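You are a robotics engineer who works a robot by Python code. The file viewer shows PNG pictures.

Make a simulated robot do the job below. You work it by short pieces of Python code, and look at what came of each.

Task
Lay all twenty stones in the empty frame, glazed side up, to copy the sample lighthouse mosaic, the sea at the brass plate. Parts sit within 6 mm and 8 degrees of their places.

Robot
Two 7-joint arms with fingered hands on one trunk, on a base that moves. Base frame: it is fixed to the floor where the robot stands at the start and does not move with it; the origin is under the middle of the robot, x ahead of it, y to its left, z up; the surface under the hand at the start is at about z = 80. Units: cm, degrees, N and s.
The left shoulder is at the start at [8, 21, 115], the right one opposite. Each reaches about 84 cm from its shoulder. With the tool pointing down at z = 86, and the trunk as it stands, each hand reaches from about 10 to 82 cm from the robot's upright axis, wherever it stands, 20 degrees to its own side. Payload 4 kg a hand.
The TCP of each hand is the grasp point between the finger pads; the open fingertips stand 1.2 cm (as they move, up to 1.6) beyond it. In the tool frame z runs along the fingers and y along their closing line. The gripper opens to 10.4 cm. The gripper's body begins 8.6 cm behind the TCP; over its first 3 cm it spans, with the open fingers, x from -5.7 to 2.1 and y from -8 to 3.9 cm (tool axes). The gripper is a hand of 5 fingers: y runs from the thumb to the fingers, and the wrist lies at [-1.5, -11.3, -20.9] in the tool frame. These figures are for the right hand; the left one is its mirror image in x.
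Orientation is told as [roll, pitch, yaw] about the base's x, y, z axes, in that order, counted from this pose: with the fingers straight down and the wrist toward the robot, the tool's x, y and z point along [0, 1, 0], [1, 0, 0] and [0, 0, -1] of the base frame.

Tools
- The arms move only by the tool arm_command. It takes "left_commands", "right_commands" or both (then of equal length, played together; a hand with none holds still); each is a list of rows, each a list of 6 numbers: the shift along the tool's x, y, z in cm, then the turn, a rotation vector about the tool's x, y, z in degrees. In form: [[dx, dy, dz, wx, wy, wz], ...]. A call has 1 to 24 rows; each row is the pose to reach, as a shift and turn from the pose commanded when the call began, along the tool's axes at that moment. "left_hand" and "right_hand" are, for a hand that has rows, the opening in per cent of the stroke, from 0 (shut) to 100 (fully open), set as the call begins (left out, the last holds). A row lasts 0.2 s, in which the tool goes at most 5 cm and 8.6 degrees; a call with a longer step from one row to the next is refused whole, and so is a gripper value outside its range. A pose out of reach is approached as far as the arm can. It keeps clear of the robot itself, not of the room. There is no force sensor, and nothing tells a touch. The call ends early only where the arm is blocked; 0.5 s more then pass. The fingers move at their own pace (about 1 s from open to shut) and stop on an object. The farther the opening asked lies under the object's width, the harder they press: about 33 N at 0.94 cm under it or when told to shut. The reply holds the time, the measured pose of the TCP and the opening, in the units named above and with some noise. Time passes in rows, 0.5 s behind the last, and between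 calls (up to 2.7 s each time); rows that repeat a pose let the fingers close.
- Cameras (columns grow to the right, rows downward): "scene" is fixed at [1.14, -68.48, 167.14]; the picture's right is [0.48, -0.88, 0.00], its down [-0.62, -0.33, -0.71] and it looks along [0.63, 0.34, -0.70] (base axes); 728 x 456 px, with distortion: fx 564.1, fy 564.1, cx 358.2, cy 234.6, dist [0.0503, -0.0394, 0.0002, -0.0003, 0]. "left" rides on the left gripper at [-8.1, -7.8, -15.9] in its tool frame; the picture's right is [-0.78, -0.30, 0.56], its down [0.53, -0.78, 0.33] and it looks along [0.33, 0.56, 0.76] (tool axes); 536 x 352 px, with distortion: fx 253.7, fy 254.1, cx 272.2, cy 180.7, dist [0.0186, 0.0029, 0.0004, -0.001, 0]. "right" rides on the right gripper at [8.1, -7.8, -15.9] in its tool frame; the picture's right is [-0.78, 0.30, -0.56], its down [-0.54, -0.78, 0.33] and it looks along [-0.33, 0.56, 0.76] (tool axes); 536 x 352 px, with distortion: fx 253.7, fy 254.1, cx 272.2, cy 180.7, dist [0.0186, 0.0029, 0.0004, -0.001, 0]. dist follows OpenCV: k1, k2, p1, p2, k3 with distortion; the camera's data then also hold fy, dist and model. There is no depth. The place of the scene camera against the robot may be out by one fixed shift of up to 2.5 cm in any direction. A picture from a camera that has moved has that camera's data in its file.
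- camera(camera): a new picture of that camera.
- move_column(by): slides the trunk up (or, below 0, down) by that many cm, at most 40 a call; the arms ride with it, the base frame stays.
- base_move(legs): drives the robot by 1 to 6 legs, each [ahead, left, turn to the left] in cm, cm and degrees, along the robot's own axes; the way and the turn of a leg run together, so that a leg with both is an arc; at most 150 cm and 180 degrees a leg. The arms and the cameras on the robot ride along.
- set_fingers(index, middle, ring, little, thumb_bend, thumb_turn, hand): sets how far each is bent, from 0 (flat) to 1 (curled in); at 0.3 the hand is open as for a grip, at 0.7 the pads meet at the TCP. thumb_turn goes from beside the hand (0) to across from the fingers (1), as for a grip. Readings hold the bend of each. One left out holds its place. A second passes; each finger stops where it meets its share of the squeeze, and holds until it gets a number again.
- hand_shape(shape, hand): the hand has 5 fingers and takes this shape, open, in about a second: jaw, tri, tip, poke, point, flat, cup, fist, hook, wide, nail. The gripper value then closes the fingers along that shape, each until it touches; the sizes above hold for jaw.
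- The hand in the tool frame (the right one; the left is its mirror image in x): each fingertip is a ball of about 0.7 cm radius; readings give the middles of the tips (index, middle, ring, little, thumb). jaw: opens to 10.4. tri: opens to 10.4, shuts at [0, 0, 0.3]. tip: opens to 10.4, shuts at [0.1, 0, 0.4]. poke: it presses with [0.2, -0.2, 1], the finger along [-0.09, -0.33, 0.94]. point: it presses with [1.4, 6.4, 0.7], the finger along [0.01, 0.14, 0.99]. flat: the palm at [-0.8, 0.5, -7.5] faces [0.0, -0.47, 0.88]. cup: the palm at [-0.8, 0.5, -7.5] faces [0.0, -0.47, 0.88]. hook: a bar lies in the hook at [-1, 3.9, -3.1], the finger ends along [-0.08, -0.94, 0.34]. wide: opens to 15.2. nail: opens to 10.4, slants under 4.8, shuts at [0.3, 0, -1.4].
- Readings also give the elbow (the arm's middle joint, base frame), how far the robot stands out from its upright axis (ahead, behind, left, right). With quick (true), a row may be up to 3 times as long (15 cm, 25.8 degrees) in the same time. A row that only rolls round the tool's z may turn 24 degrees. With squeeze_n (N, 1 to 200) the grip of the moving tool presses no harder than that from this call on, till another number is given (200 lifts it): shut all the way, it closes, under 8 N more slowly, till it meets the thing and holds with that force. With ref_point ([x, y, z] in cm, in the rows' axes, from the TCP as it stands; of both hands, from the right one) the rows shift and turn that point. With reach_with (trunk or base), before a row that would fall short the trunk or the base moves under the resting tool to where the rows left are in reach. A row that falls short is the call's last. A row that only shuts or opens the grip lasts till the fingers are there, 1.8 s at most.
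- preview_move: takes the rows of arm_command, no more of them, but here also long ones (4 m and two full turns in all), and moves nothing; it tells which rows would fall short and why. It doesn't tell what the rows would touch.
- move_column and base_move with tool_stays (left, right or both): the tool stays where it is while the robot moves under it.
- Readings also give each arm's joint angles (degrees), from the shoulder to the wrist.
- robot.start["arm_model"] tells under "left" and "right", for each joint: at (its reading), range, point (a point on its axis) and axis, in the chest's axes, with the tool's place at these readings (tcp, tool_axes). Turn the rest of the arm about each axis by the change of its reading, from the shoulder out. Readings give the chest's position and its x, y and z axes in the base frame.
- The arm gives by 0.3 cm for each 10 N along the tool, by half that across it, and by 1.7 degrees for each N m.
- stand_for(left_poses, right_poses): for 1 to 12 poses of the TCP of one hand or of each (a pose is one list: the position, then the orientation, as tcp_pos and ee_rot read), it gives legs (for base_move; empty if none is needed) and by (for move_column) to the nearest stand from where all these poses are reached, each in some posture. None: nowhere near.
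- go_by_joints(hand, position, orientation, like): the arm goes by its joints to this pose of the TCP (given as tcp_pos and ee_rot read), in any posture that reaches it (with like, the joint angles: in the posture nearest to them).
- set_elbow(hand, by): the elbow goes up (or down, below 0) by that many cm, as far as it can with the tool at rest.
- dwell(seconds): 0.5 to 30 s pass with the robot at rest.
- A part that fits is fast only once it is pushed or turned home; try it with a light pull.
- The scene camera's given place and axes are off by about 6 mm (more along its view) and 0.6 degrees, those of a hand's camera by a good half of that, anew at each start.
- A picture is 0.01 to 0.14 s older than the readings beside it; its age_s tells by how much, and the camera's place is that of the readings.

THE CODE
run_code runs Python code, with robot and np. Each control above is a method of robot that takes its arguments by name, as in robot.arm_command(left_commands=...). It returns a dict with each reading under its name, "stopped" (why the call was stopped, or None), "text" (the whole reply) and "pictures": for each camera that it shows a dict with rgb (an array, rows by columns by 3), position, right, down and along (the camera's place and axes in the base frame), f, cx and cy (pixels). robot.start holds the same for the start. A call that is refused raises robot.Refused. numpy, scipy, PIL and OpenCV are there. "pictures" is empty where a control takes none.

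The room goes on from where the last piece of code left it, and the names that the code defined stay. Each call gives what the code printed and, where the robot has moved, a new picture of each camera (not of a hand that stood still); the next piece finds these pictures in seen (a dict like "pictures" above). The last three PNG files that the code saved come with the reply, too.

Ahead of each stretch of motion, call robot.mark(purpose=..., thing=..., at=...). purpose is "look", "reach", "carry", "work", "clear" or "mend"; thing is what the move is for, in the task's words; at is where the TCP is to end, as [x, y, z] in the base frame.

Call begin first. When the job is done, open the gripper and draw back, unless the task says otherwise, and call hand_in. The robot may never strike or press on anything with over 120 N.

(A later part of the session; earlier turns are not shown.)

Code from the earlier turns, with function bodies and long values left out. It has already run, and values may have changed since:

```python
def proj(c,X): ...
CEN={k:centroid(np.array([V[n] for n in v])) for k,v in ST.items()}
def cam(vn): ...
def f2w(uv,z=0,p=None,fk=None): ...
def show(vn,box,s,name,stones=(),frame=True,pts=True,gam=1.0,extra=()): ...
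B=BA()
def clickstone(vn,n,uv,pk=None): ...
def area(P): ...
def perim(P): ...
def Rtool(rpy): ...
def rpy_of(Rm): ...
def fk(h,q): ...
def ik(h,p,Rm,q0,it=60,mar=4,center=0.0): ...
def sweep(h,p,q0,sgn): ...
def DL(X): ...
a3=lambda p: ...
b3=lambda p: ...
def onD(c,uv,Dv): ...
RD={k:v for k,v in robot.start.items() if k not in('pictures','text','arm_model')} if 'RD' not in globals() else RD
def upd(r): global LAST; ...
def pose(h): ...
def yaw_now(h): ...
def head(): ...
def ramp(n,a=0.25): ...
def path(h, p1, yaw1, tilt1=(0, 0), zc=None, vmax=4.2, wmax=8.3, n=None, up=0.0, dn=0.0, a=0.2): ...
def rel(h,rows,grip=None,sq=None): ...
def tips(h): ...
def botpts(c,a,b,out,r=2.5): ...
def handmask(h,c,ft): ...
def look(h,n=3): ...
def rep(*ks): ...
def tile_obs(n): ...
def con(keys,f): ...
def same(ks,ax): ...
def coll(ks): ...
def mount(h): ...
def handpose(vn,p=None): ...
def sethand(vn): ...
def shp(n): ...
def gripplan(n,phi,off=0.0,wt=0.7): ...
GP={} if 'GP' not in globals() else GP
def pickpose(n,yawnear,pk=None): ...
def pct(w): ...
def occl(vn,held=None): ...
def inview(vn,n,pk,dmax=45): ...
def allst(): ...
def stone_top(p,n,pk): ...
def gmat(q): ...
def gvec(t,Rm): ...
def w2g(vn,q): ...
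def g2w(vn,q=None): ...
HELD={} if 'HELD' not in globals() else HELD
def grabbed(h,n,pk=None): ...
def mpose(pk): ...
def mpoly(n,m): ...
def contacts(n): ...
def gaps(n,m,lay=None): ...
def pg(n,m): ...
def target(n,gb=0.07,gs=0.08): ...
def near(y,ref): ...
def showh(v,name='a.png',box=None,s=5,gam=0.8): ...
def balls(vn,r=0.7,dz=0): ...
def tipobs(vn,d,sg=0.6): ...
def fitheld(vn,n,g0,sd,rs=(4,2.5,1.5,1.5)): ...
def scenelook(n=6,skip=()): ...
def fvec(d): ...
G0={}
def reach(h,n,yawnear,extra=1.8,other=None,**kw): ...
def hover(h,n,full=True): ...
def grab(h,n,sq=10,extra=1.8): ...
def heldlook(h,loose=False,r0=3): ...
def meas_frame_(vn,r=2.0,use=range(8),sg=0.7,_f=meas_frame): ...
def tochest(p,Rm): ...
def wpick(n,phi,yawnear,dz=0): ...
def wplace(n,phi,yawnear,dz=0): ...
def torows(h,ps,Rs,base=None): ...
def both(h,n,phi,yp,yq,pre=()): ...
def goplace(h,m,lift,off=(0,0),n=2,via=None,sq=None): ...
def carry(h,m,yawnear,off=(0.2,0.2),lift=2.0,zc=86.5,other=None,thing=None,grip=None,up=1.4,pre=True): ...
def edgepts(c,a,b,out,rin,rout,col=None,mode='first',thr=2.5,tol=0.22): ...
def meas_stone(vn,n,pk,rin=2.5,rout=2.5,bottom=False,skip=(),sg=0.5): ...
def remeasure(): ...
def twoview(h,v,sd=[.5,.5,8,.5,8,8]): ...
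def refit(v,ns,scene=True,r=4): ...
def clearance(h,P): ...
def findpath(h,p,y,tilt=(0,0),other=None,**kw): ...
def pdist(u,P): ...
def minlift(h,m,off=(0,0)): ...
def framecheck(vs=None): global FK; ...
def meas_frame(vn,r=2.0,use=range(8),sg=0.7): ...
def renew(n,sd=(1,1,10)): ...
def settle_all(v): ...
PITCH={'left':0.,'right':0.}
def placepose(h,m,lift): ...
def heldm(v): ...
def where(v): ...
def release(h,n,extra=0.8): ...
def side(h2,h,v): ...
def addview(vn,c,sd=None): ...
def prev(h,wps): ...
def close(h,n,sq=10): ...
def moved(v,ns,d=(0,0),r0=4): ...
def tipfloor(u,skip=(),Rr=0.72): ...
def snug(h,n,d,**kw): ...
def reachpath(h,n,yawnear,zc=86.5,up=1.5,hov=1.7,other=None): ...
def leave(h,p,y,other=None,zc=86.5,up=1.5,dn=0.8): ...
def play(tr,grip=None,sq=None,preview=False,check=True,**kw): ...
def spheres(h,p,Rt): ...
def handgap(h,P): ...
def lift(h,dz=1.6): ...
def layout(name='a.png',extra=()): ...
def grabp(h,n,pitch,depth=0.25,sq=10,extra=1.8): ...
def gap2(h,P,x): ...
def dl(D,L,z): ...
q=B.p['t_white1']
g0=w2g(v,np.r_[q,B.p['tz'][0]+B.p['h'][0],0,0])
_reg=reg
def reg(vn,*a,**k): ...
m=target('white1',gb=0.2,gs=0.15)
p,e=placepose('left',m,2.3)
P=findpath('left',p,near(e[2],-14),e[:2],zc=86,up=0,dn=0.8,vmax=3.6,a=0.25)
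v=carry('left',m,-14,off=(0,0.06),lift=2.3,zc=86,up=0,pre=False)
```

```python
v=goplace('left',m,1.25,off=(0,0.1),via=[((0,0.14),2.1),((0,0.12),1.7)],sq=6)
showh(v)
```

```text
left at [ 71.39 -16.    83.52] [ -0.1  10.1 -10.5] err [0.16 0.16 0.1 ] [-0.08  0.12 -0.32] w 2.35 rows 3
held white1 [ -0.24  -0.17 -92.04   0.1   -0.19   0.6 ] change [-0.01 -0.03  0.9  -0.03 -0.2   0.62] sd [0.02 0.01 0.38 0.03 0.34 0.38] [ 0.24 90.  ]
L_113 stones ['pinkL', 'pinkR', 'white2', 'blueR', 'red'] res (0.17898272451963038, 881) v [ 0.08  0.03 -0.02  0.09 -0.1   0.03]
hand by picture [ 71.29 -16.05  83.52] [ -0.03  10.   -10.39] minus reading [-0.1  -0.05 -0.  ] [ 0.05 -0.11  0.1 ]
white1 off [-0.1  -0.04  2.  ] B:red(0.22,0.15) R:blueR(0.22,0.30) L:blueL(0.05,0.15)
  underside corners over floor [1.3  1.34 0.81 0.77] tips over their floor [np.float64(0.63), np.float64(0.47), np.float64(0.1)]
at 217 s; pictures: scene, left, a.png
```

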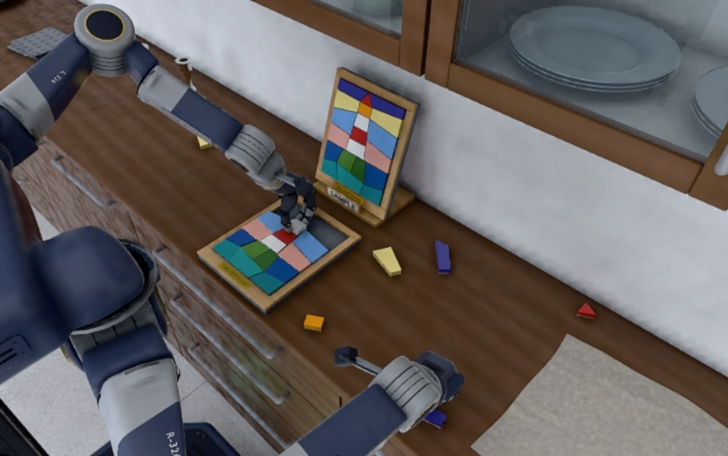

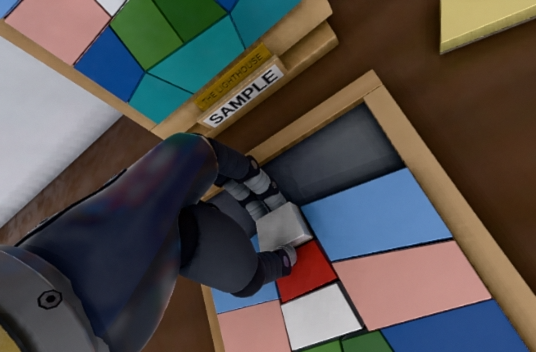

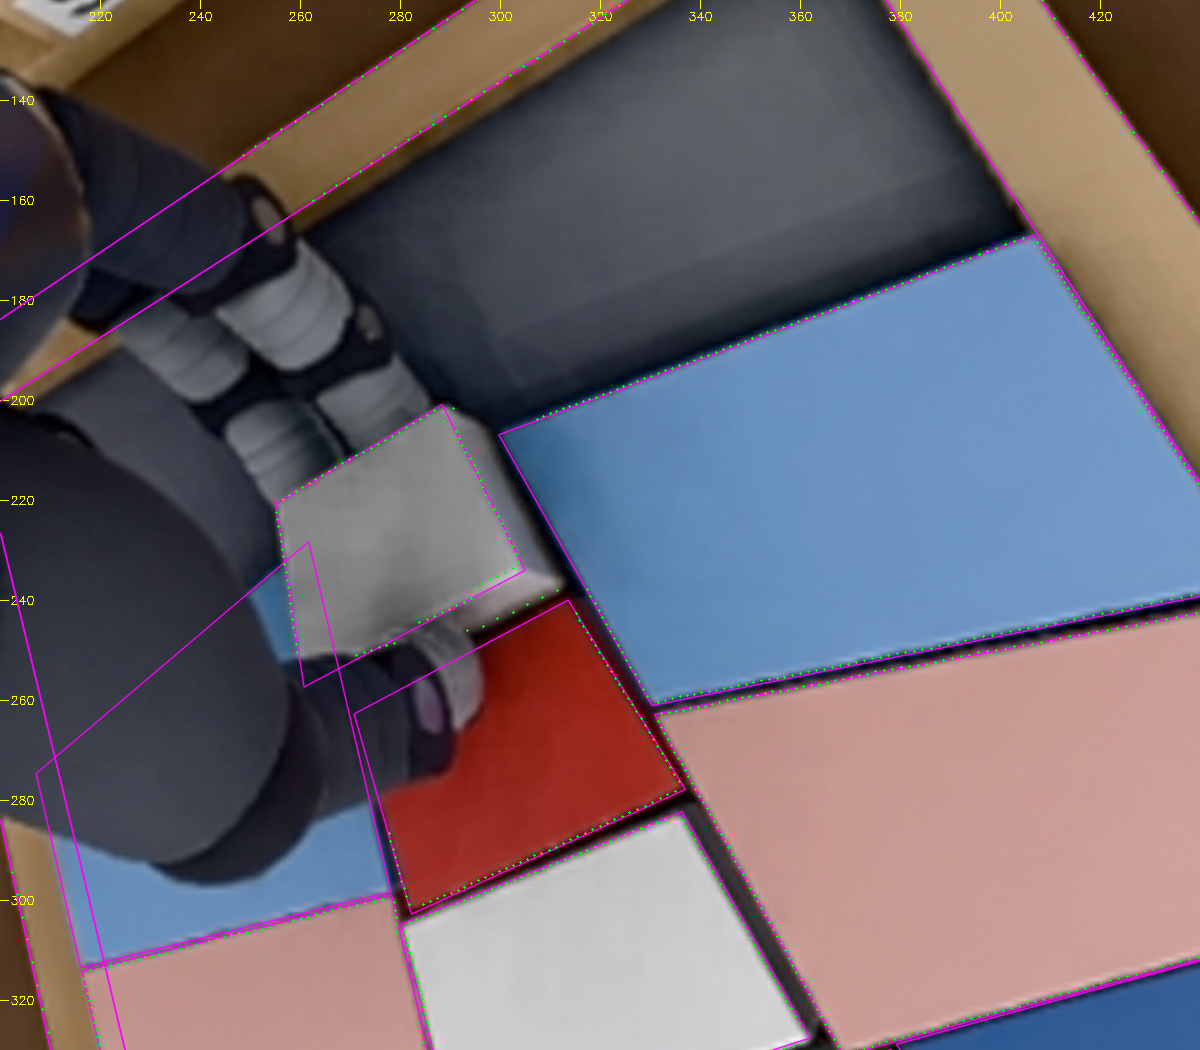

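```python
v=goplace('left',m,1.1,off=(0.0,0.02),n=1)
mm=heldm(v)[0]
v=release('left','white1',extra=0.6)
showh(v)
```

```text
left at [ 71.38 -16.1   83.41] [ -0.1  10.2 -10.8] err [0.1  0.05 0.11] [-0.06  0.22  0.28] w 2.35 rows 1
held white1 [ -0.25  -0.14 -92.65   0.1   -0.29   0.64] change [-0.01  0.03 -0.61 -0.03 -0.3   0.66] sd [0.01 0.01 0.37 0.03 0.34 0.38] [ 0.2 91. ]
L_114 stones ['pinkL', 'pinkR', 'white2', 'blueR', 'red'] res (0.18863231632499444, 883) v [ 0.07  0.08  0.09 -0.07 -0.2  -0.18]
hand by picture [ 71.34 -16.1   83.41] [  0.    10.03 -10.6 ] minus reading [-0.04 -0.   -0.  ] [ 0.07 -0.19  0.18]
white1 off [-0.09  0.01  1.18] B:red(0.31,0.18) R:blueR(0.23,0.27) L:blueL(0.07,0.13)
  underside corners over floor [1.19 1.24 0.7  0.66] tips over their floor [np.float64(0.52), np.float64(0.36), np.float64(-0.06)]
L_115 stones ['pinkL', 'pinkR', 'white2', 'blueL', 'blueR', 'red', 'white1'] res (0.15950376442965708, 1008) v [ 0.08  0.09  0.08  0.03 -0.14  0.06]
hand by picture [ 71.33 -16.15  83.35] [ -0.01  10.08 -10.88] minus reading [-0.21 -0.05  0.1 ] [ 0.06 -0.14 -0.09]
white1 off [-0.1   0.07 -1.32] B:red(0.45,0.15) R:blueR(0.30,0.22) L:blueL(0.11,0.05)
at 219 s; pictures: scene, left, a.png
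```

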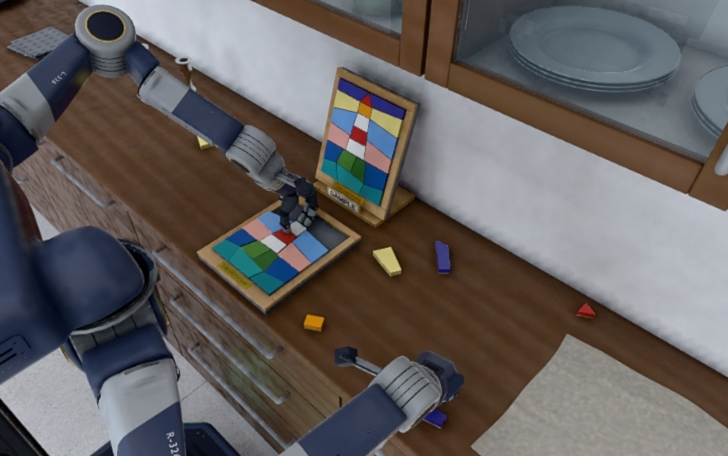

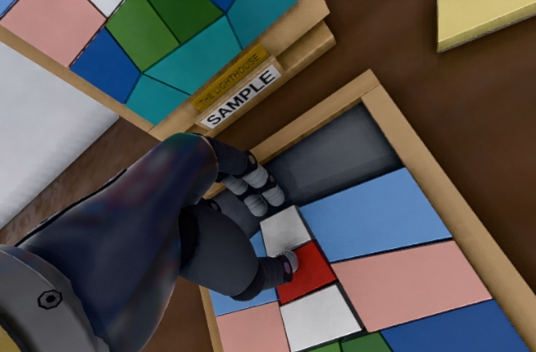

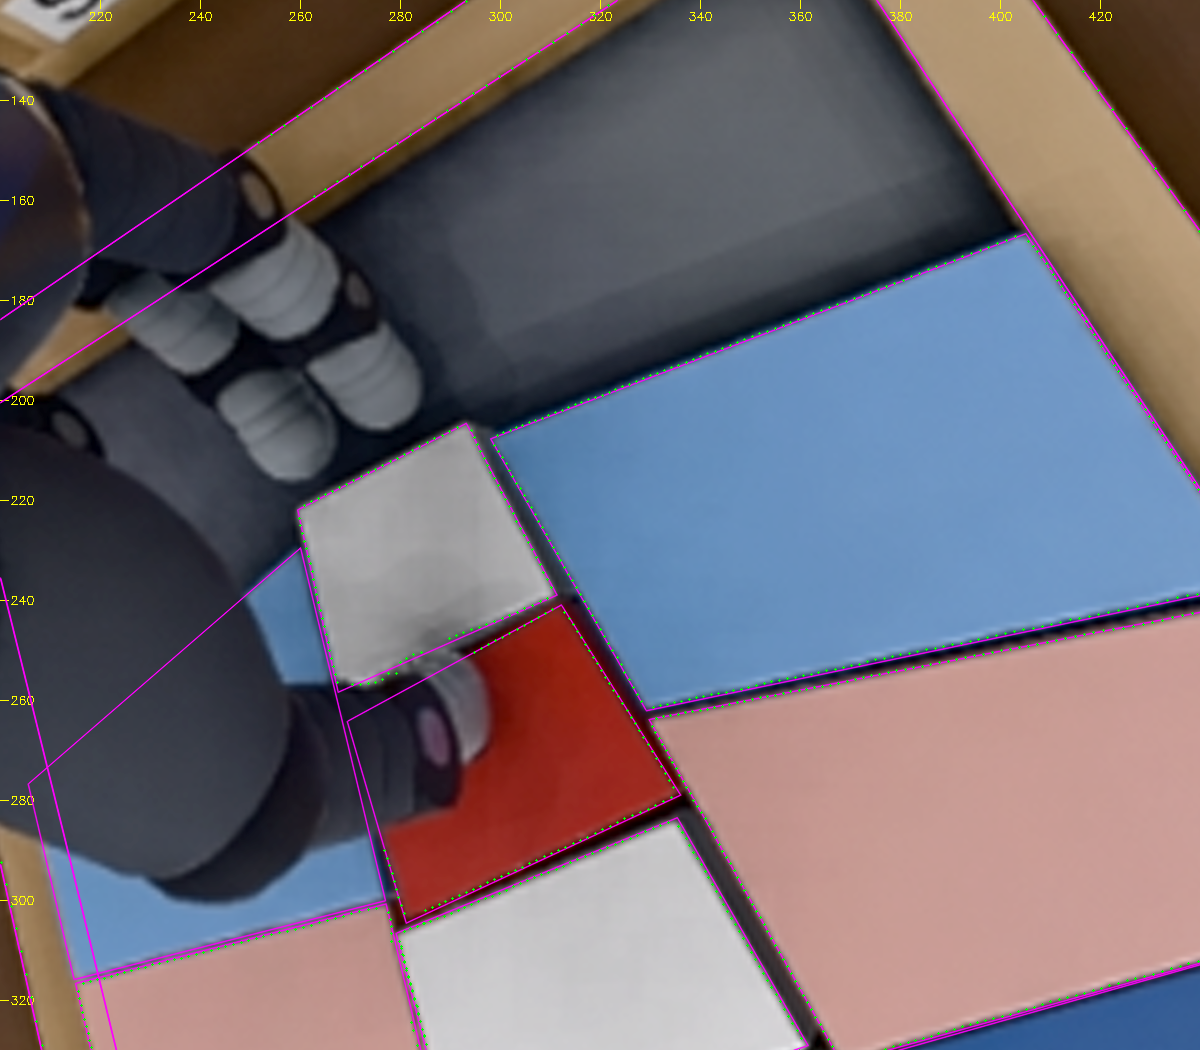

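```python
v=snug('left','white1',(0,-0.32),others=('red','white2'))
showh(v)
```

```text
free 0.62 pitch 9.7
clearance (np.float64(9.0), 'fingers/sample')
left at [ 70.33 -15.85  83.5 ] [ -0.    9.6 -11. ] err [ 0.06  0.01 -0.03] [-0.02 -0.12 -0.12] w 3.37 rows 4
L_116 stones ['dblueR', 'pinkL', 'pinkR', 'white2', 'blueR', 'red', 'white1'] res (0.24397712818143233, 1134) v [ 0.07  0.03 -0.09  0.16 -0.24  0.05]
hand by picture [ 70.23 -15.91  83.51] [  0.07   9.54 -10.83] minus reading [-0.1  -0.06  0.01] [ 0.06 -0.07  0.15]
white1 off [-0.03 -0.47  1.46] B:red(-0.02,-0.05) R:blueR(0.22,0.27) L:blueL(0.18,0.25)
red off [-0.04 -0.29  2.02] B:white2(0.03,0.08) R:pinkR(0.17,0.23) R:blueR(0.26,0.30) T:white1(-0.05,-0.02) L:pinkL(0.23,0.26) L:blueL(0.14,0.23)
white2 off [-0.16 -0.2   1.46] B:greenL(0.07,0.09) B:greenR(0.19,0.24) R:pinkR(0.28,0.35) T:red(0.08,0.03) L:pinkL(0.04,0.12)
at 221 s; pictures: scene, left, a.png
```

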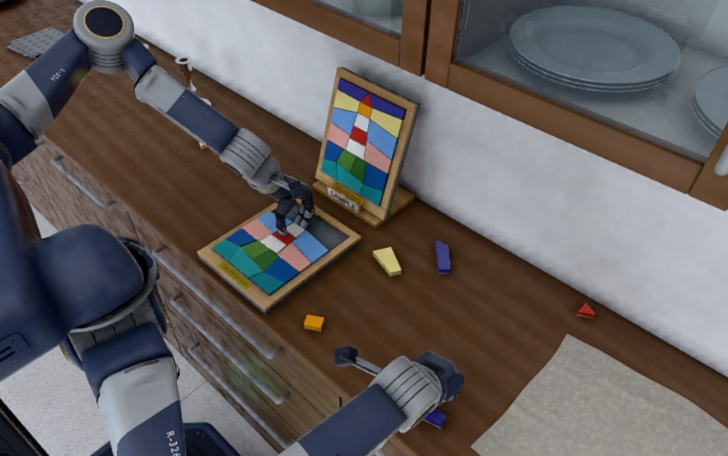

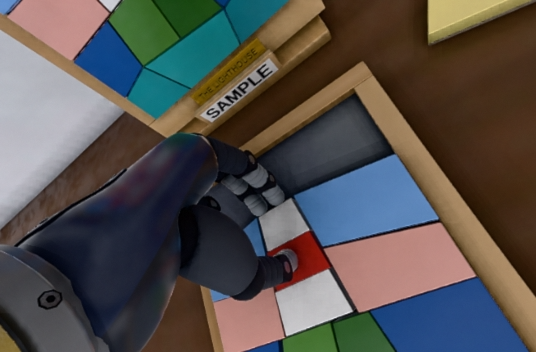

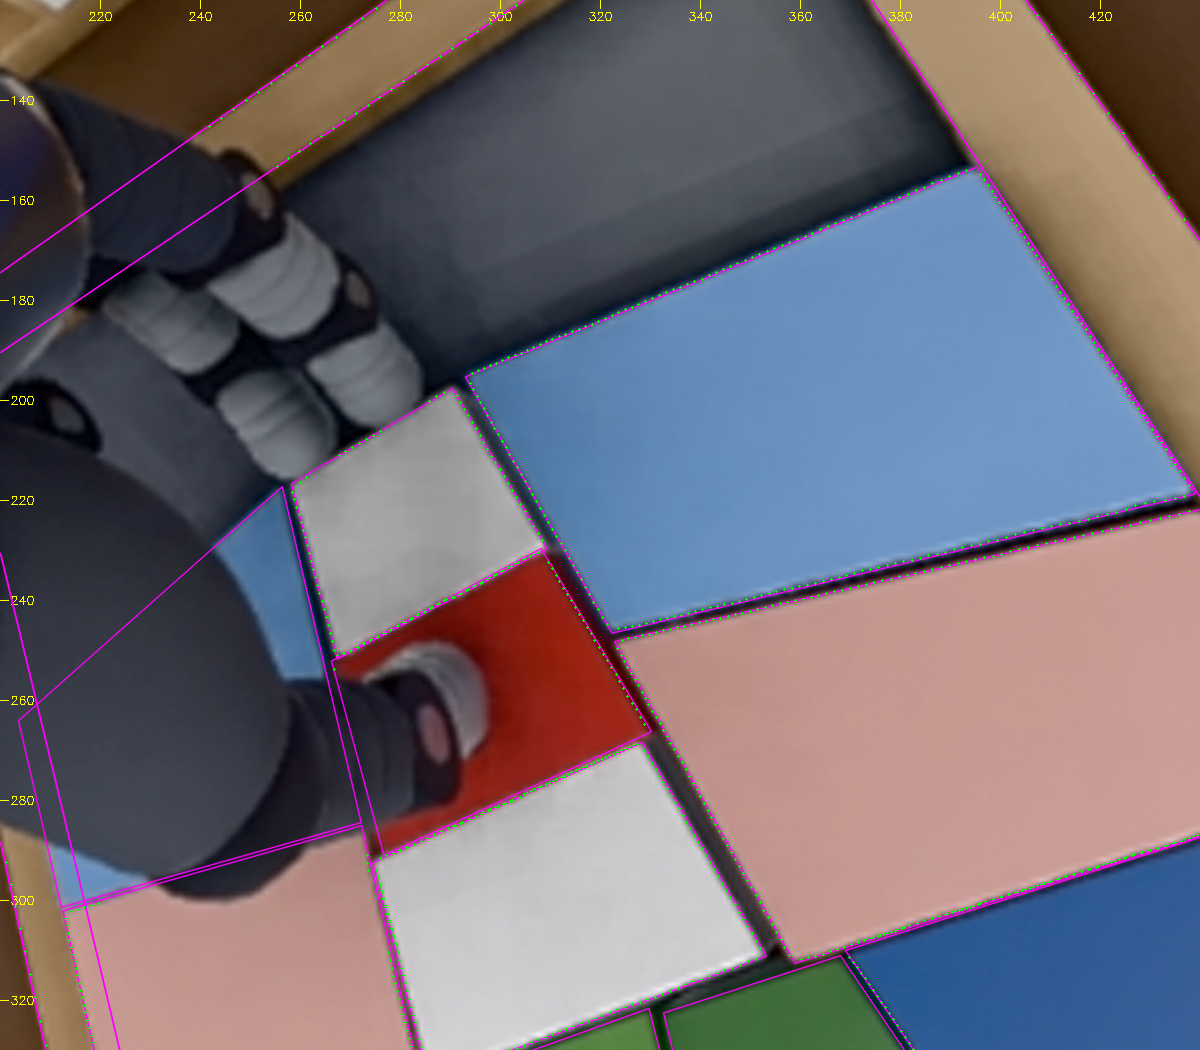

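```python
DEPTH=0.3
GP['yellowR']=gripplan('yellowR',180);print(GP['yellowR'])
both('left','yellowR',180,57,75)
P,p=reachpath('left','yellowR',57);print(len(P),P[:4].round(2))
```

```text
yellowR finger edge spans [-1.3  1. ] thumb edge [-1.9  1.9] width 7.67 phi 179.9
{'c': array([-0.24746593,  0.00054127]), 'phi': np.float64(179.87467882775945), 'w': np.float64(7.6690800057233535)}
yellowR 180 [89. 24. 81. 57.] [ 72. -22.  83.  75.] rows->wp [0, 1, 2, 3, 4] every row is in reach
path variant 1 0 clearance (np.float64(7.0), 'fingers/candle')
15 [[ 70.67 -16.02  83.61   0.07   9.54 -10.83]
 [ 70.67 -16.02  84.98   0.07   9.54 -10.83]
 [ 71.54 -14.11  86.03   0.07   9.09  -7.57]
 [ 72.87 -11.2   86.5    0.06   8.39  -2.59]]
at 221 s; pictures: scene
```

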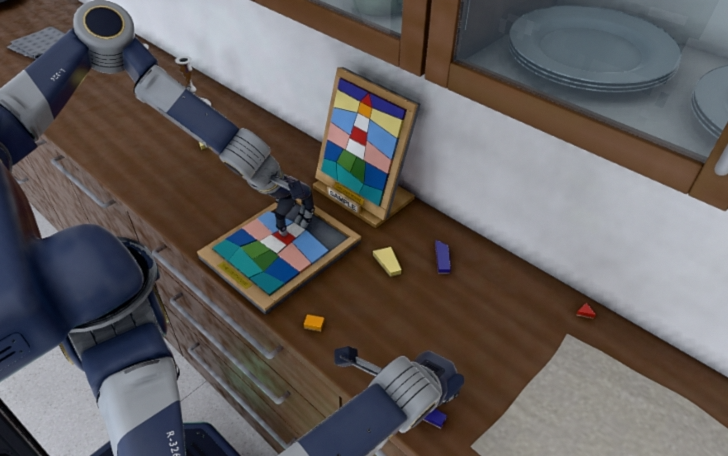

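```python
both('left','yellowR',0,237,255)
GP['yellowR']=gripplan('yellowR',0);print(GP['yellowR'])
try:
    P,p=reachpath('left','yellowR',237);print(len(P),clearance('left',P[-1:]))
except Exception as e:print(str(e)[:900])
```

```text
yellowR 0 [ 89.  24.  81. 238.] [ 72. -22.  83. 256.] rows->wp [0, 0, 0, 0, 1, 2, 3, 4] left hand would fall short: row 3, 4, 5, 6, 7 (row 3: joint 3, 4, 6 at its end (1 is at the shoulder); short by 4.8 cm and 27.0 degrees; another posture of the arm reaches the last pose; with reach_with the robot looks for a place from which the rows are in reach)
yellowR finger edge spans [-1.9  1.9] thumb edge [-0.9  1.3] width 7.67 phi 0.0
{'c': array([-0.24750166, -0.00007497]), 'phi': np.float64(0.01735593956252046), 'w': np.float64(7.669083842363852)}
(1, 0, 38, 'left hand would fall short: row 17, 18, 19, 20, 21, 22, 23, 24 (row 17: joint 3, 6 at its end (1 is at the shoulder); short by 3.1 cm and 16.0 degrees; no clear posture r')
(1.6, 0, 38, 'left hand would fall short: row 15, 16, 17, 18, 19, 20, 21, 22, 23, 24 (row 15: joint 4, 6 at its end (1 is at the shoulder); short by 0.6 cm and 4.0 degrees; no clear po')
(0.6, 0, 39, 'left hand would fall short: row 19, 20, 21, 22, 23, 24 (row 19: joint 4, 6 at its end (1 is at the shoulder); short by 2.0 cm and 8.0 degrees; no clear posture reaches th')
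(1, 4, (np.float64(1.9), 'wrist/wall'))
(1, -5, 38, 'left hand would fall short: row 19, 20, 21, 22, 23, 24 (row 19: joint 3, 6 at its end (1 is at the shoulder); short by 3.2 cm and 16.0 degrees; no clear posture reaches t')
(1.6, 4, (np.float64(1.8), 'wrist/wall'))
(0.6, 4, 39, 'left hand would fall short: row 15, 16, 17, 18, 19, 20, 21,
at 221 s; pictures: scene
```

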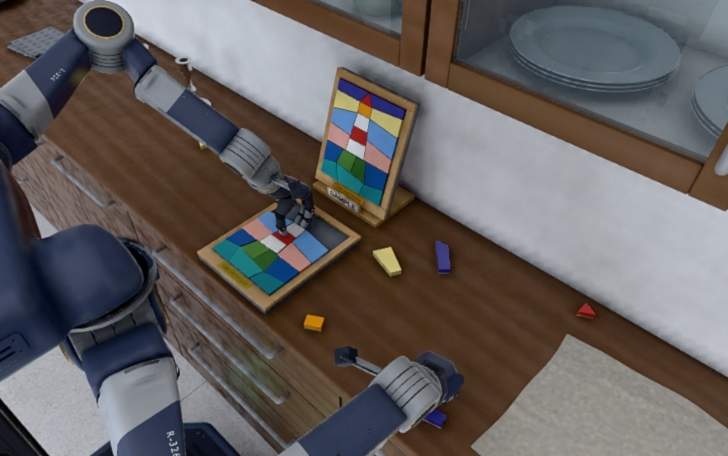

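```python
g0=gripplan('yellowR',180);g1=gripplan('yellowR',180,off=0.15);g2=gripplan('yellowR',180,off=-0.15);print(g0,g1,g2)
g=dict(g0);P_=mpoly('yellowR',np.r_[0,0,0]);mid=(P_[0]+P_[3])/2;print(P_.round(2),mid)
g['c']=np.array([g0['c'][0],mid[1]]);GP['yellowR']=g
v=reach('left','yellowR',57)
showh(v)
```

```text
yellowR finger edge spans [-1.3  1. ] thumb edge [-1.9  1.9] width 7.67 phi 179.9
yellowR finger edge spans [-1.4  0.8] thumb edge [-2.   1.8] width 7.67 phi 179.9
yellowR finger edge spans [-1.1  1.1] thumb edge [-1.7  2.1] width 7.67 phi 179.9
{'c': array([-0.24746593,  0.00054127]), 'phi': np.float64(179.87467882775945), 'w': np.float64(7.6690800057233535)} {'c': array([-0.24760725, -0.14945877]), 'phi': np.float64(179.87467882775945), 'w': np.float64(7.670013827166654)} {'c': array([-0.24732461,  0.15054132]), 'phi': np.float64(179.87467882775945), 'w': np.float64(7.668146184280049)}
[[-4.09 -0.95]
 [ 3.59 -1.93]
 [ 3.58  1.88]
 [-4.08  1.28]] [-4.08135528  0.16682433]
path variant 1 0 clearance (np.float64(7.0), 'fingers/candle')
left at [88.93 24.04 82.98] [ 0.1  0.1 57.3] err [-0.16  0.24 -0.18] [-0.03  0.14 -0.15] w 9.34 rows 15
L_117 stones ['yellowR'] res (0.1196592386183828, 145) v [0.01 0.   0.03 0.07 0.07 0.03]
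full (0.1428204598303168, 62226)
hand by picture [88.99 23.87 83.01] [ 0.    0.11 57.3 ] minus reading [ 0.06 -0.17  0.03] [-0.06 -0.08  0.  ]
to go [ 0.1  -0.07 -1.55] 0.2
at 224 s; pictures: scene, left, a.png
```

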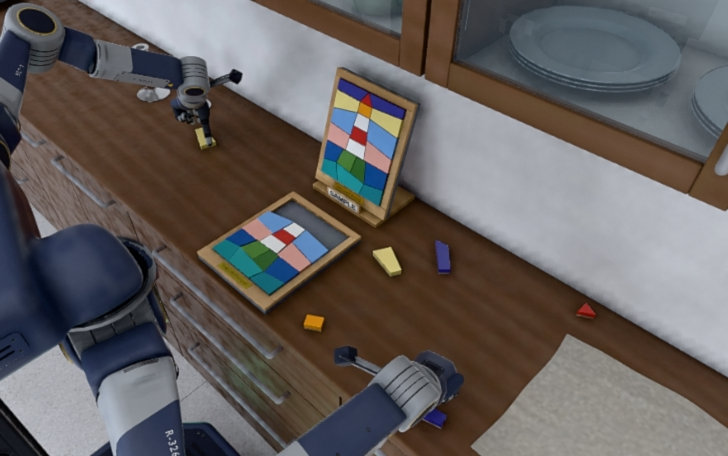

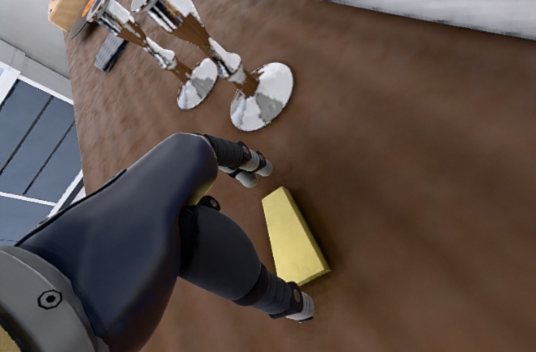

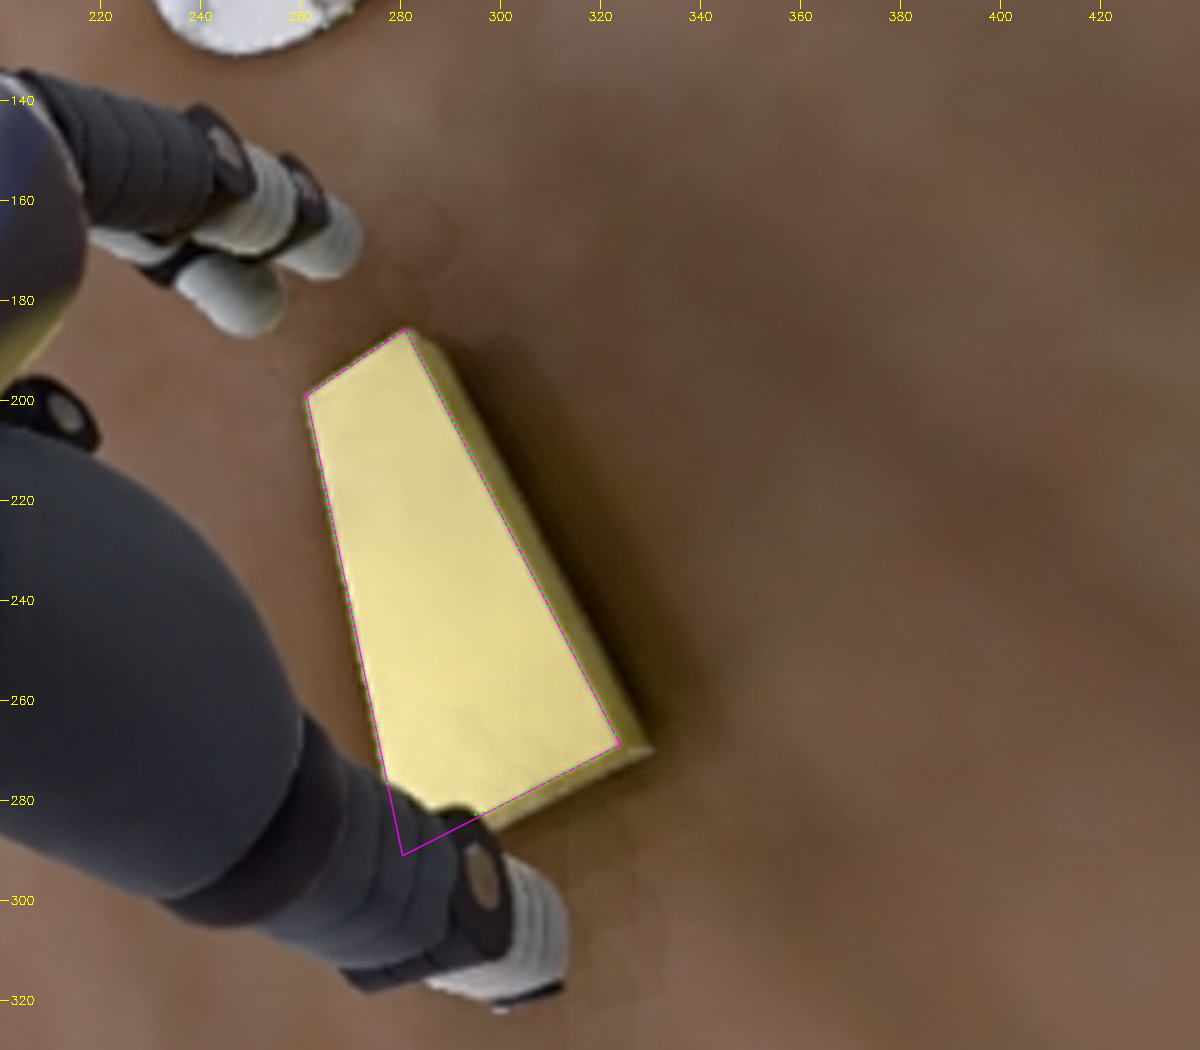

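```python
vs=framecheck();u=proj(cam(vs),f2w((9,13),82.6));show(vs,(u[0]-60,u[1]-45,u[0]+60,u[1]+45),10,'b.png',allst(),gam=.8)
vr=hover('right','indigoR',full=False)
vr=grabp('right','indigoR',-2.5,0.29)
vr=lift('right')
showh(vr)
```

```text
frame moved [ 0.001  0.013 -0.03 ]
R_119 stones ['indigoR'] res (0.19042238666445047, 128) v [-0.01 -0.07  0.1   0.05 -0.02  0.01]
hand by picture [ 46.89 -55.81  83.04] [ 0.57 -0.19 -2.53] minus reading [ 0.03  0.01 -0.06] [ 0.16 -0.1  -0.03]
to go [-0.15 -0.06 -1.57] -0.3
planned depths [0.3  0.28] [ 46.74 -55.87  81.47]
right at [ 46.83 -55.79  81.4 ] [-0.3 -2.2 -2.9] err [ 0.03  0.06 -0.02] [-0.28  0.31 -0.04] w 4.14 rows 2
open tips under top [0.38 0.27 0.48]
width 1.94 of 2.21 [[0.76, 1.48, 0.39], [-0.81, 1.39, 0.41], [0.09, -1.87, 0.33]]
R_120 nothing known in view
held indigoR [ -0.25   0.54 -90.26   0.04   0.18   2.11] change [-0.34  0.51  0.86  0.01 -0.   -0.01] sd [0.01 0.02 0.27 0.02 0.2  0.19] [  0.32 101.  ]
hand by picture [ 46.66 -55.91  81.38] [-0.19 -2.13 -3.05] minus reading [-0.17 -0.09 -0.07] [ 0.12  0.07 -0.14]
tip centres under top [0.37 0.39 0.44]
width 1.8 [[0.9, 1.47, 0.26], [-0.89, 1.37, 0.43], [0.06, -1.81, 0.27]]
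held indigoR [ -0.11   0.63 -94.4    0.04   0.42   2.55] change [ 0.14  0.09 -4.13  0.    0.23  0.44] sd [0.02 0.02 0.35 0.03 0.48 0.36] [  0.25 103.  ]
R_121 nothing known in view
hand by picture [ 46.92 -55.94  82.93] [-0.19 -2.25 -2.96] minus reading [ 0.13 -0.01  0.15] [ 0.11 -0.06 -0.05]
at 228 s; pictures: scene, right, b.png, a.png
```

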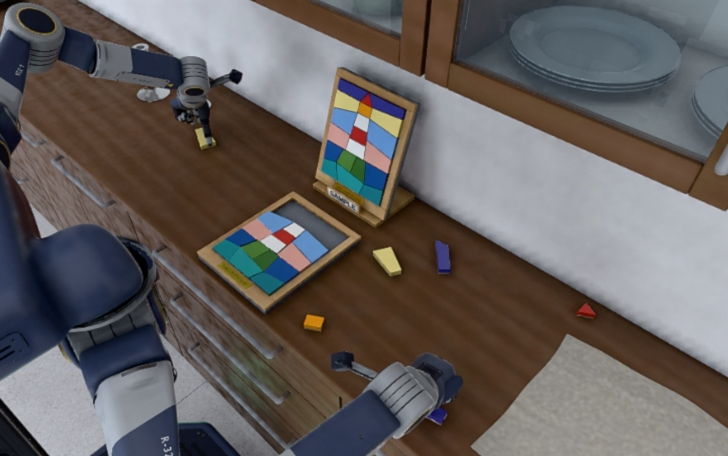

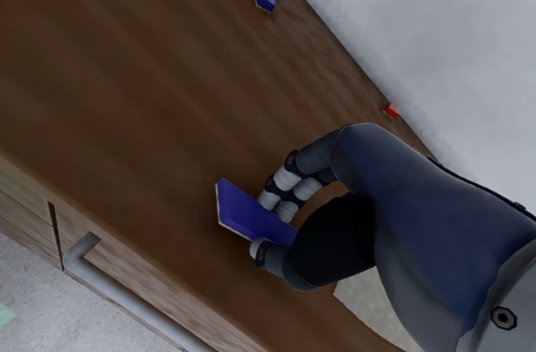

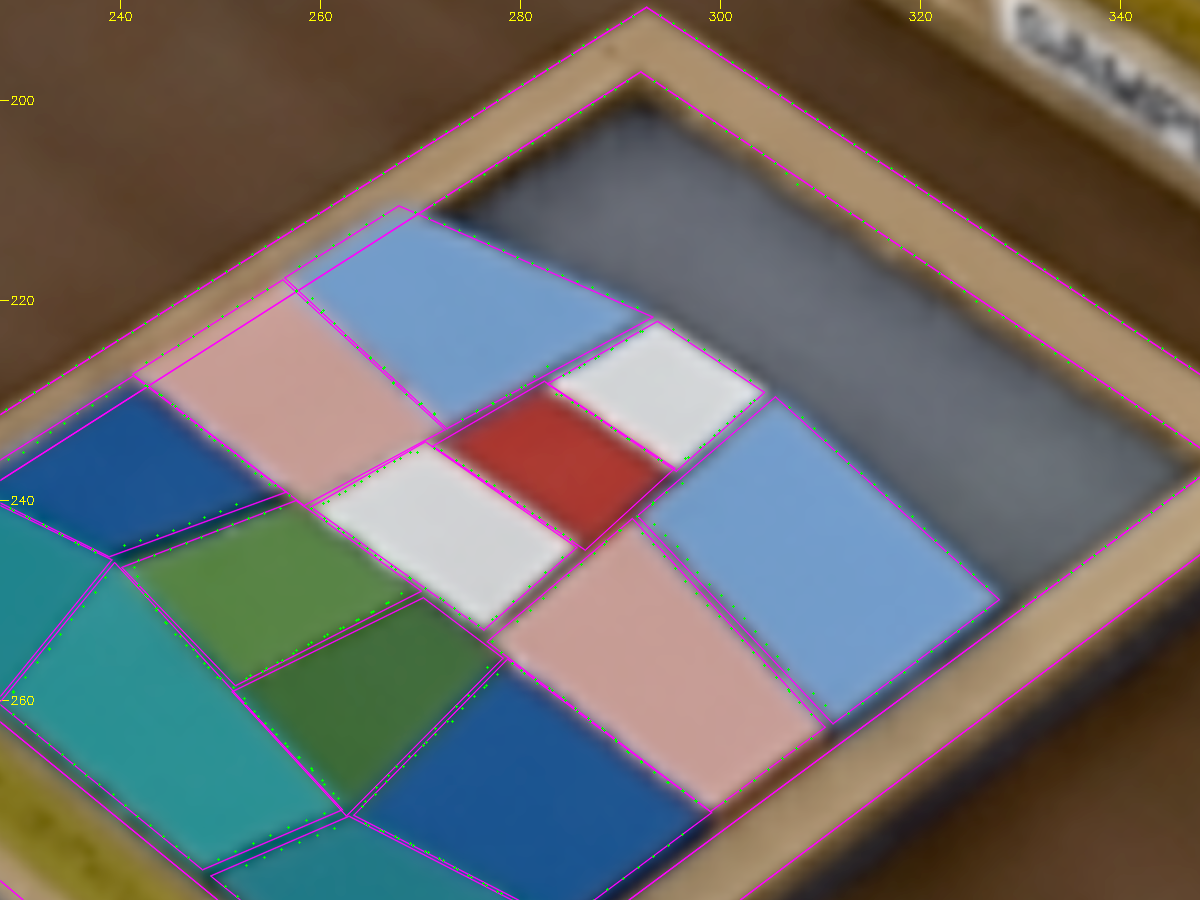

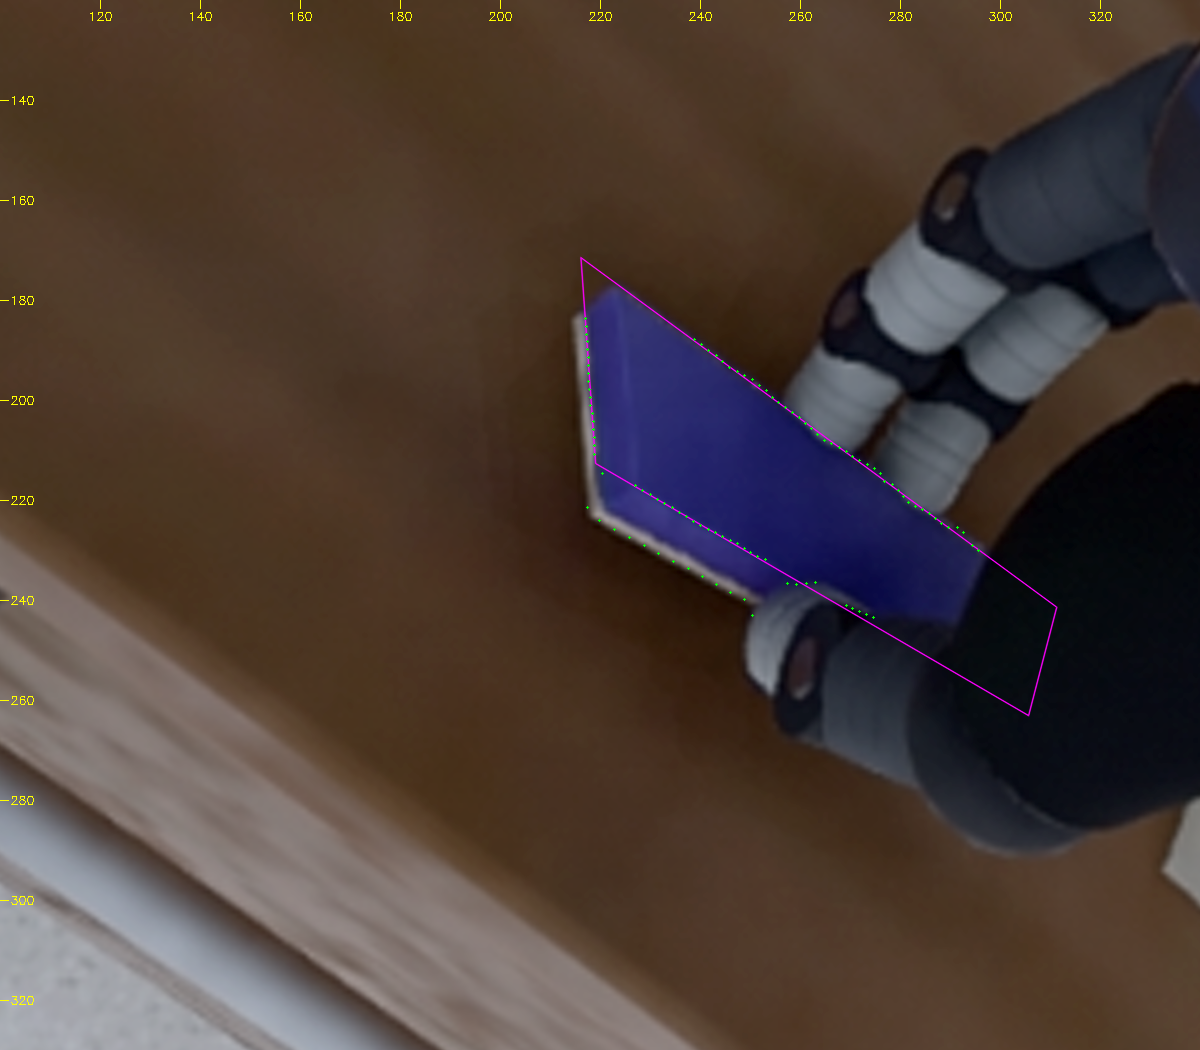

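```python
q=HELD['right'][1].copy();q[1]=0.03;q[0]=-0.15
vr=look('right');fitheld(vr,'indigoR',q,[.15,.1,2,.03,.5,.5],rs=(1.9,1.5,1.5))
showh(vr,box=(200,160,320,280),s=9,gam=0.6)
```

```text
held indigoR [ -0.13   0.07 -94.42   0.04   0.78   3.57] change [ 0.02  0.04 -0.03 -0.    0.37  1.01] sd [0.02 0.02 0.35 0.03 0.46 0.37] [ 0.39 97.  ]
at 228 s; pictures: a.png
```

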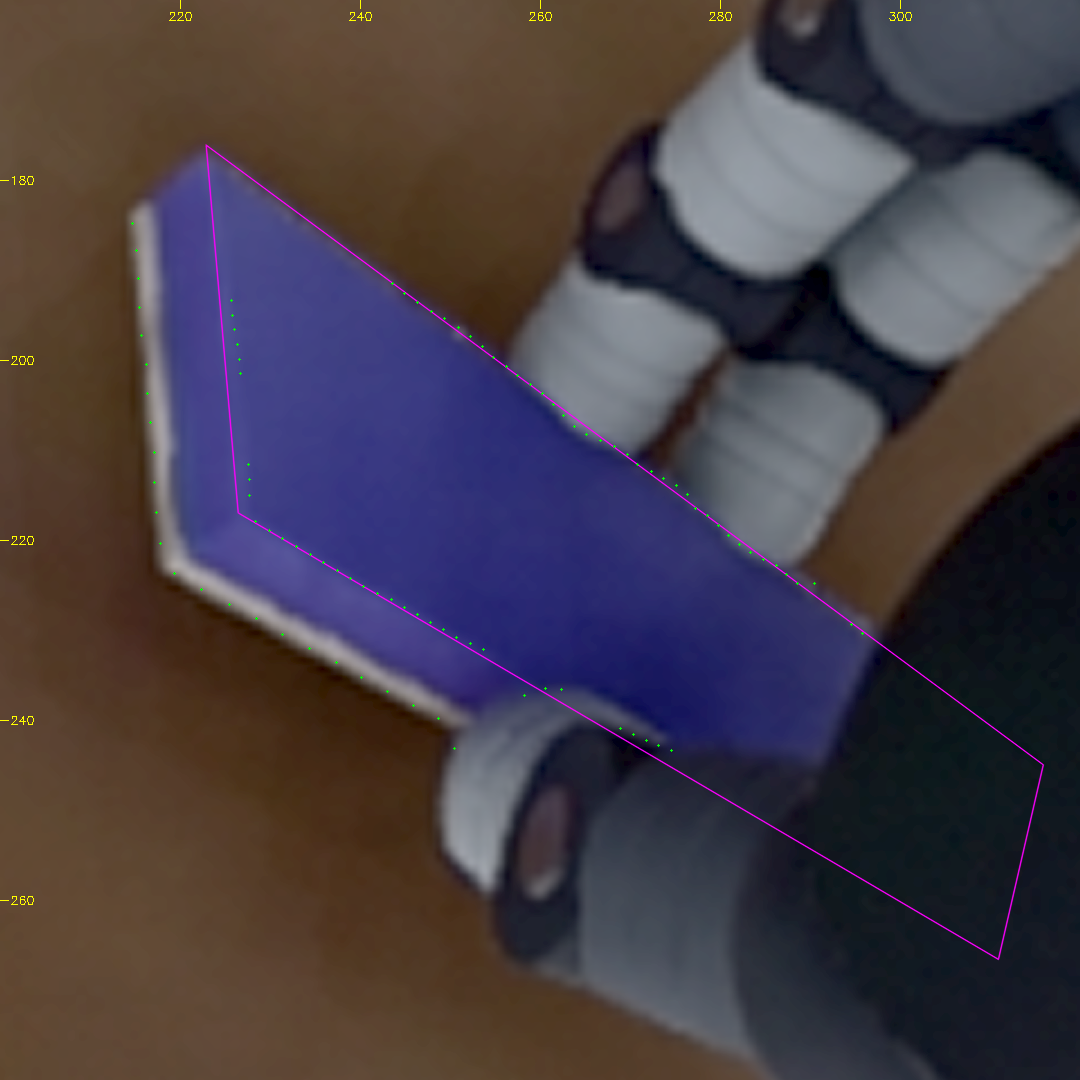

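```python
_fh=fitheld
def fitheld(vn,n,g0,sd,rs=(4,2.5,1.5,1.5)):
    if n.startswith('indigo'):rs=(2.2,1.5,1.5)
    return _fh(vn,n,g0,sd,rs=rs)
HELD['right'][1][4:]=[0.4,2.6]
m=np.r_[CEN['indigoR']+[0.03,0.02],0];pg('indigoR',m)
PITCH['right']=-10.;print(minlift('right',m))
vr=carry('right',m,-14,off=(-0.3,-0.35),lift=1.9,zc=85.8,up=0,pre=False)
showh(vr,gam=0.6)
```

```text
indigoR off [0.03 0.02 0.  ] R:rim(0.11,0.11) T:rim(0.08,0.09)
[0.49 0.67 0.51]
path variant 1 0 clearance (np.float64(6.6), 'fingers/sample')
right at [ 74.29 -22.16  84.29] [ -0.5 -12.8 -10. ] err [-0.26  0.05  0.  ] [-0.12 -0.18 -0.12] w 1.59 rows 16
held indigoR [ -0.21  -0.01 -93.33   0.02   0.32   2.28] change [-0.08 -0.07  1.1  -0.02  0.14  0.16] sd [0.02 0.01 0.28 0.03 0.4  0.34] [  0.24 107.  ]
R_123 stones ['yellowL', 'blueL', 'blueR', 'red', 'white1'] res (0.21975221488365587, 869) v [-0.09 -0.06  0.16 -0.05 -0.02 -0.04]
hand by picture [ 74.28 -22.16  84.24] [ -0.59 -12.77 -10.03] minus reading [-0.01  0.   -0.05] [-0.08  0.04 -0.05]
indigoR off [-0.17 -0.64  1.  ] R:rim(0.30,0.33) T:rim(0.67,0.84)
  underside corners over floor [1.41 1.47 1.81 1.86] tips over their floor [np.float64(1.57), np.float64(1.33), np.float64(1.38)]
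at 231 s; pictures: scene, right, a.png
```

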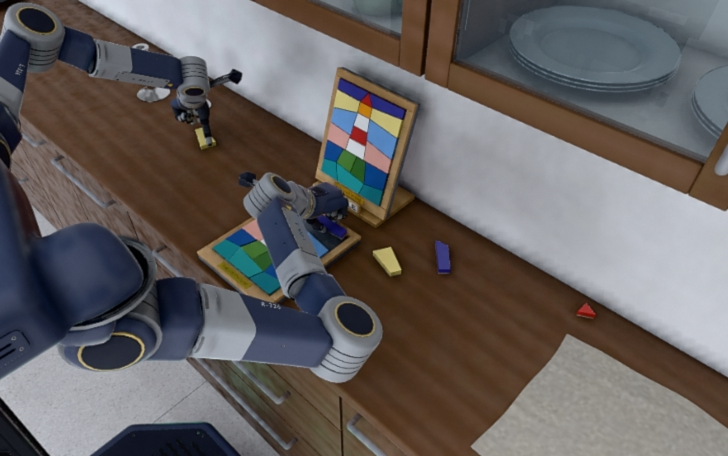

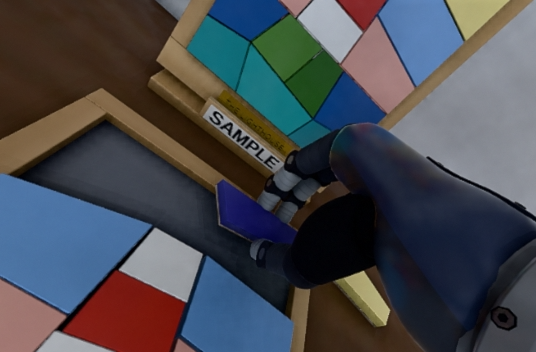

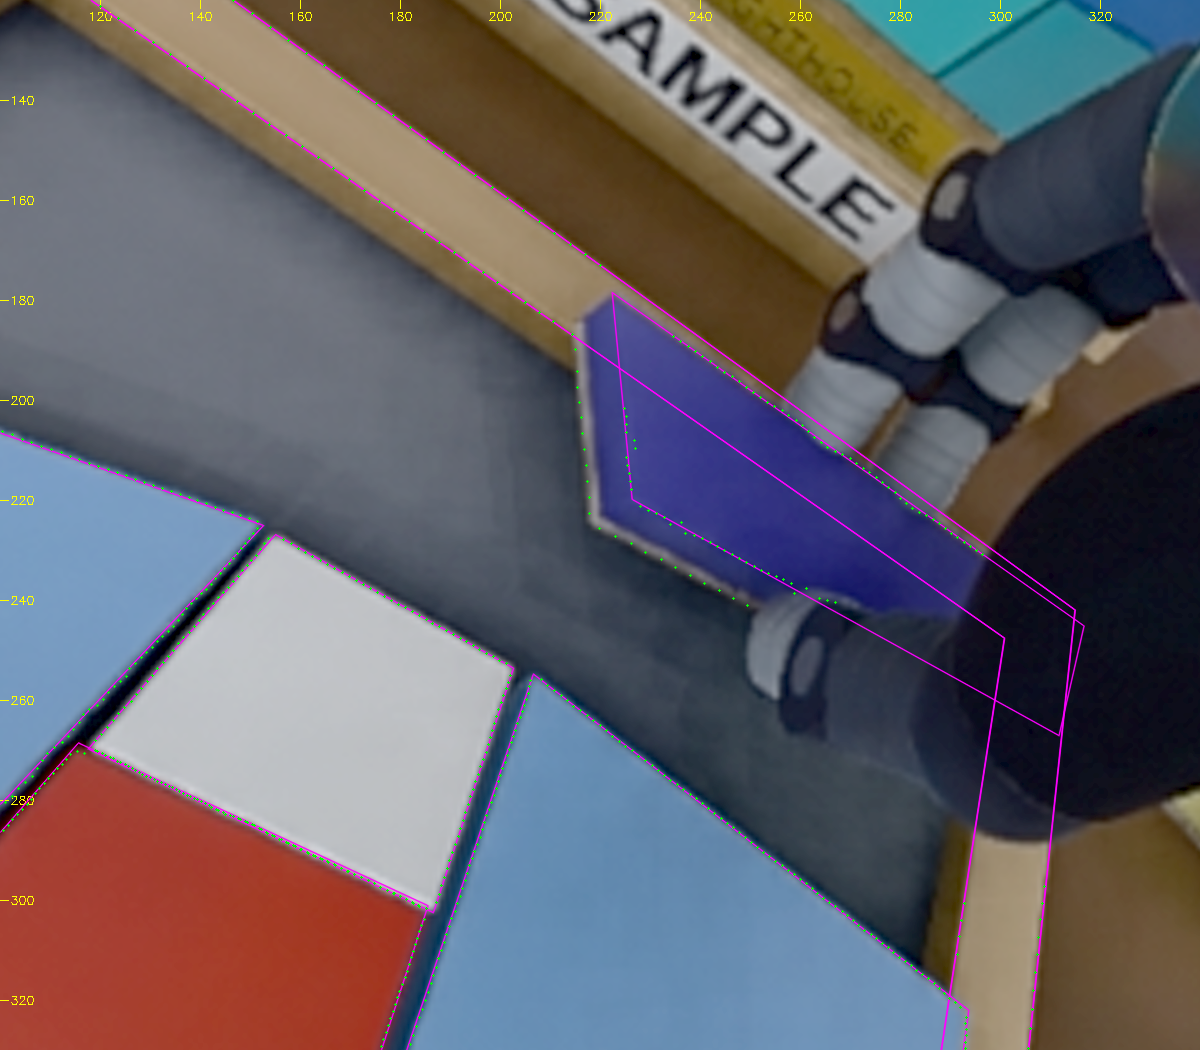

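```python
q0=HELD['right'][1].copy();twoview('right',vr,sd=[.15,.15,2,.03,.5,.5]);dq=HELD['right'][1]-q0;print(dq.round(2),minlift('right',m))
assert np.abs(dq[:2]).max()<0.15
vr=goplace('right',m,0.56,off=(-0.02,-0.04),via=[((-0.25,-0.45),1.1),((-0.18,-0.32),0.58)],sq=6)
showh(vr,gam=0.6)
```

```text
[ -0.2   -0.01 -93.18   0.01   0.48   2.34] [0.02 0.01 0.27 0.03 0.39 0.34] (0.22367772868357905, 120)
indigoR off [-0.17 -0.63  1.16] R:rim(0.30,0.33) T:rim(0.64,0.84)
  underside corners over floor [1.4  1.44 1.78 1.86] tips over their floor [np.float64(1.57), np.float64(1.33), np.float64(1.38)]
[ 0.01 -0.01  0.14 -0.02  0.17  0.06] [0.45 0.63 0.42]
right at [ 74.7  -22.46  83.04] [ -0.2 -12.5 -11. ] err [-0.06  0.01  0.06] [ 0.25 -0.21  0.18] w 1.73 rows 3
held indigoR [ -0.24   0.01 -92.65   0.02   0.04   2.21] change [-0.04  0.03  0.54 -0.02 -0.14  0.1 ] sd [0.02 0.01 0.26 0.03 0.39 0.33] [  0.19 107.  ]
R_125 stones ['blueL', 'blueR', 'red', 'white1'] res (0.19130100088602958, 781) v [-0.07 -0.08  0.03 -0.03  0.14 -0.03]
hand by picture [ 74.75 -22.44  82.97] [ -0.21 -12.45 -11.08] minus reading [ 0.05  0.02 -0.07] [ 0.    0.05 -0.09]
indigoR off [-0.03 -0.15  0.65] R:rim(0.17,0.18) T:rim(0.20,0.31)
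  underside corners over floor [0.13 0.19 0.53 0.58] tips over their floor [np.float64(-0.01), np.float64(-0.05), np.float64(0.02)]
at 233 s; pictures: scene, right, b.png, a.png
```

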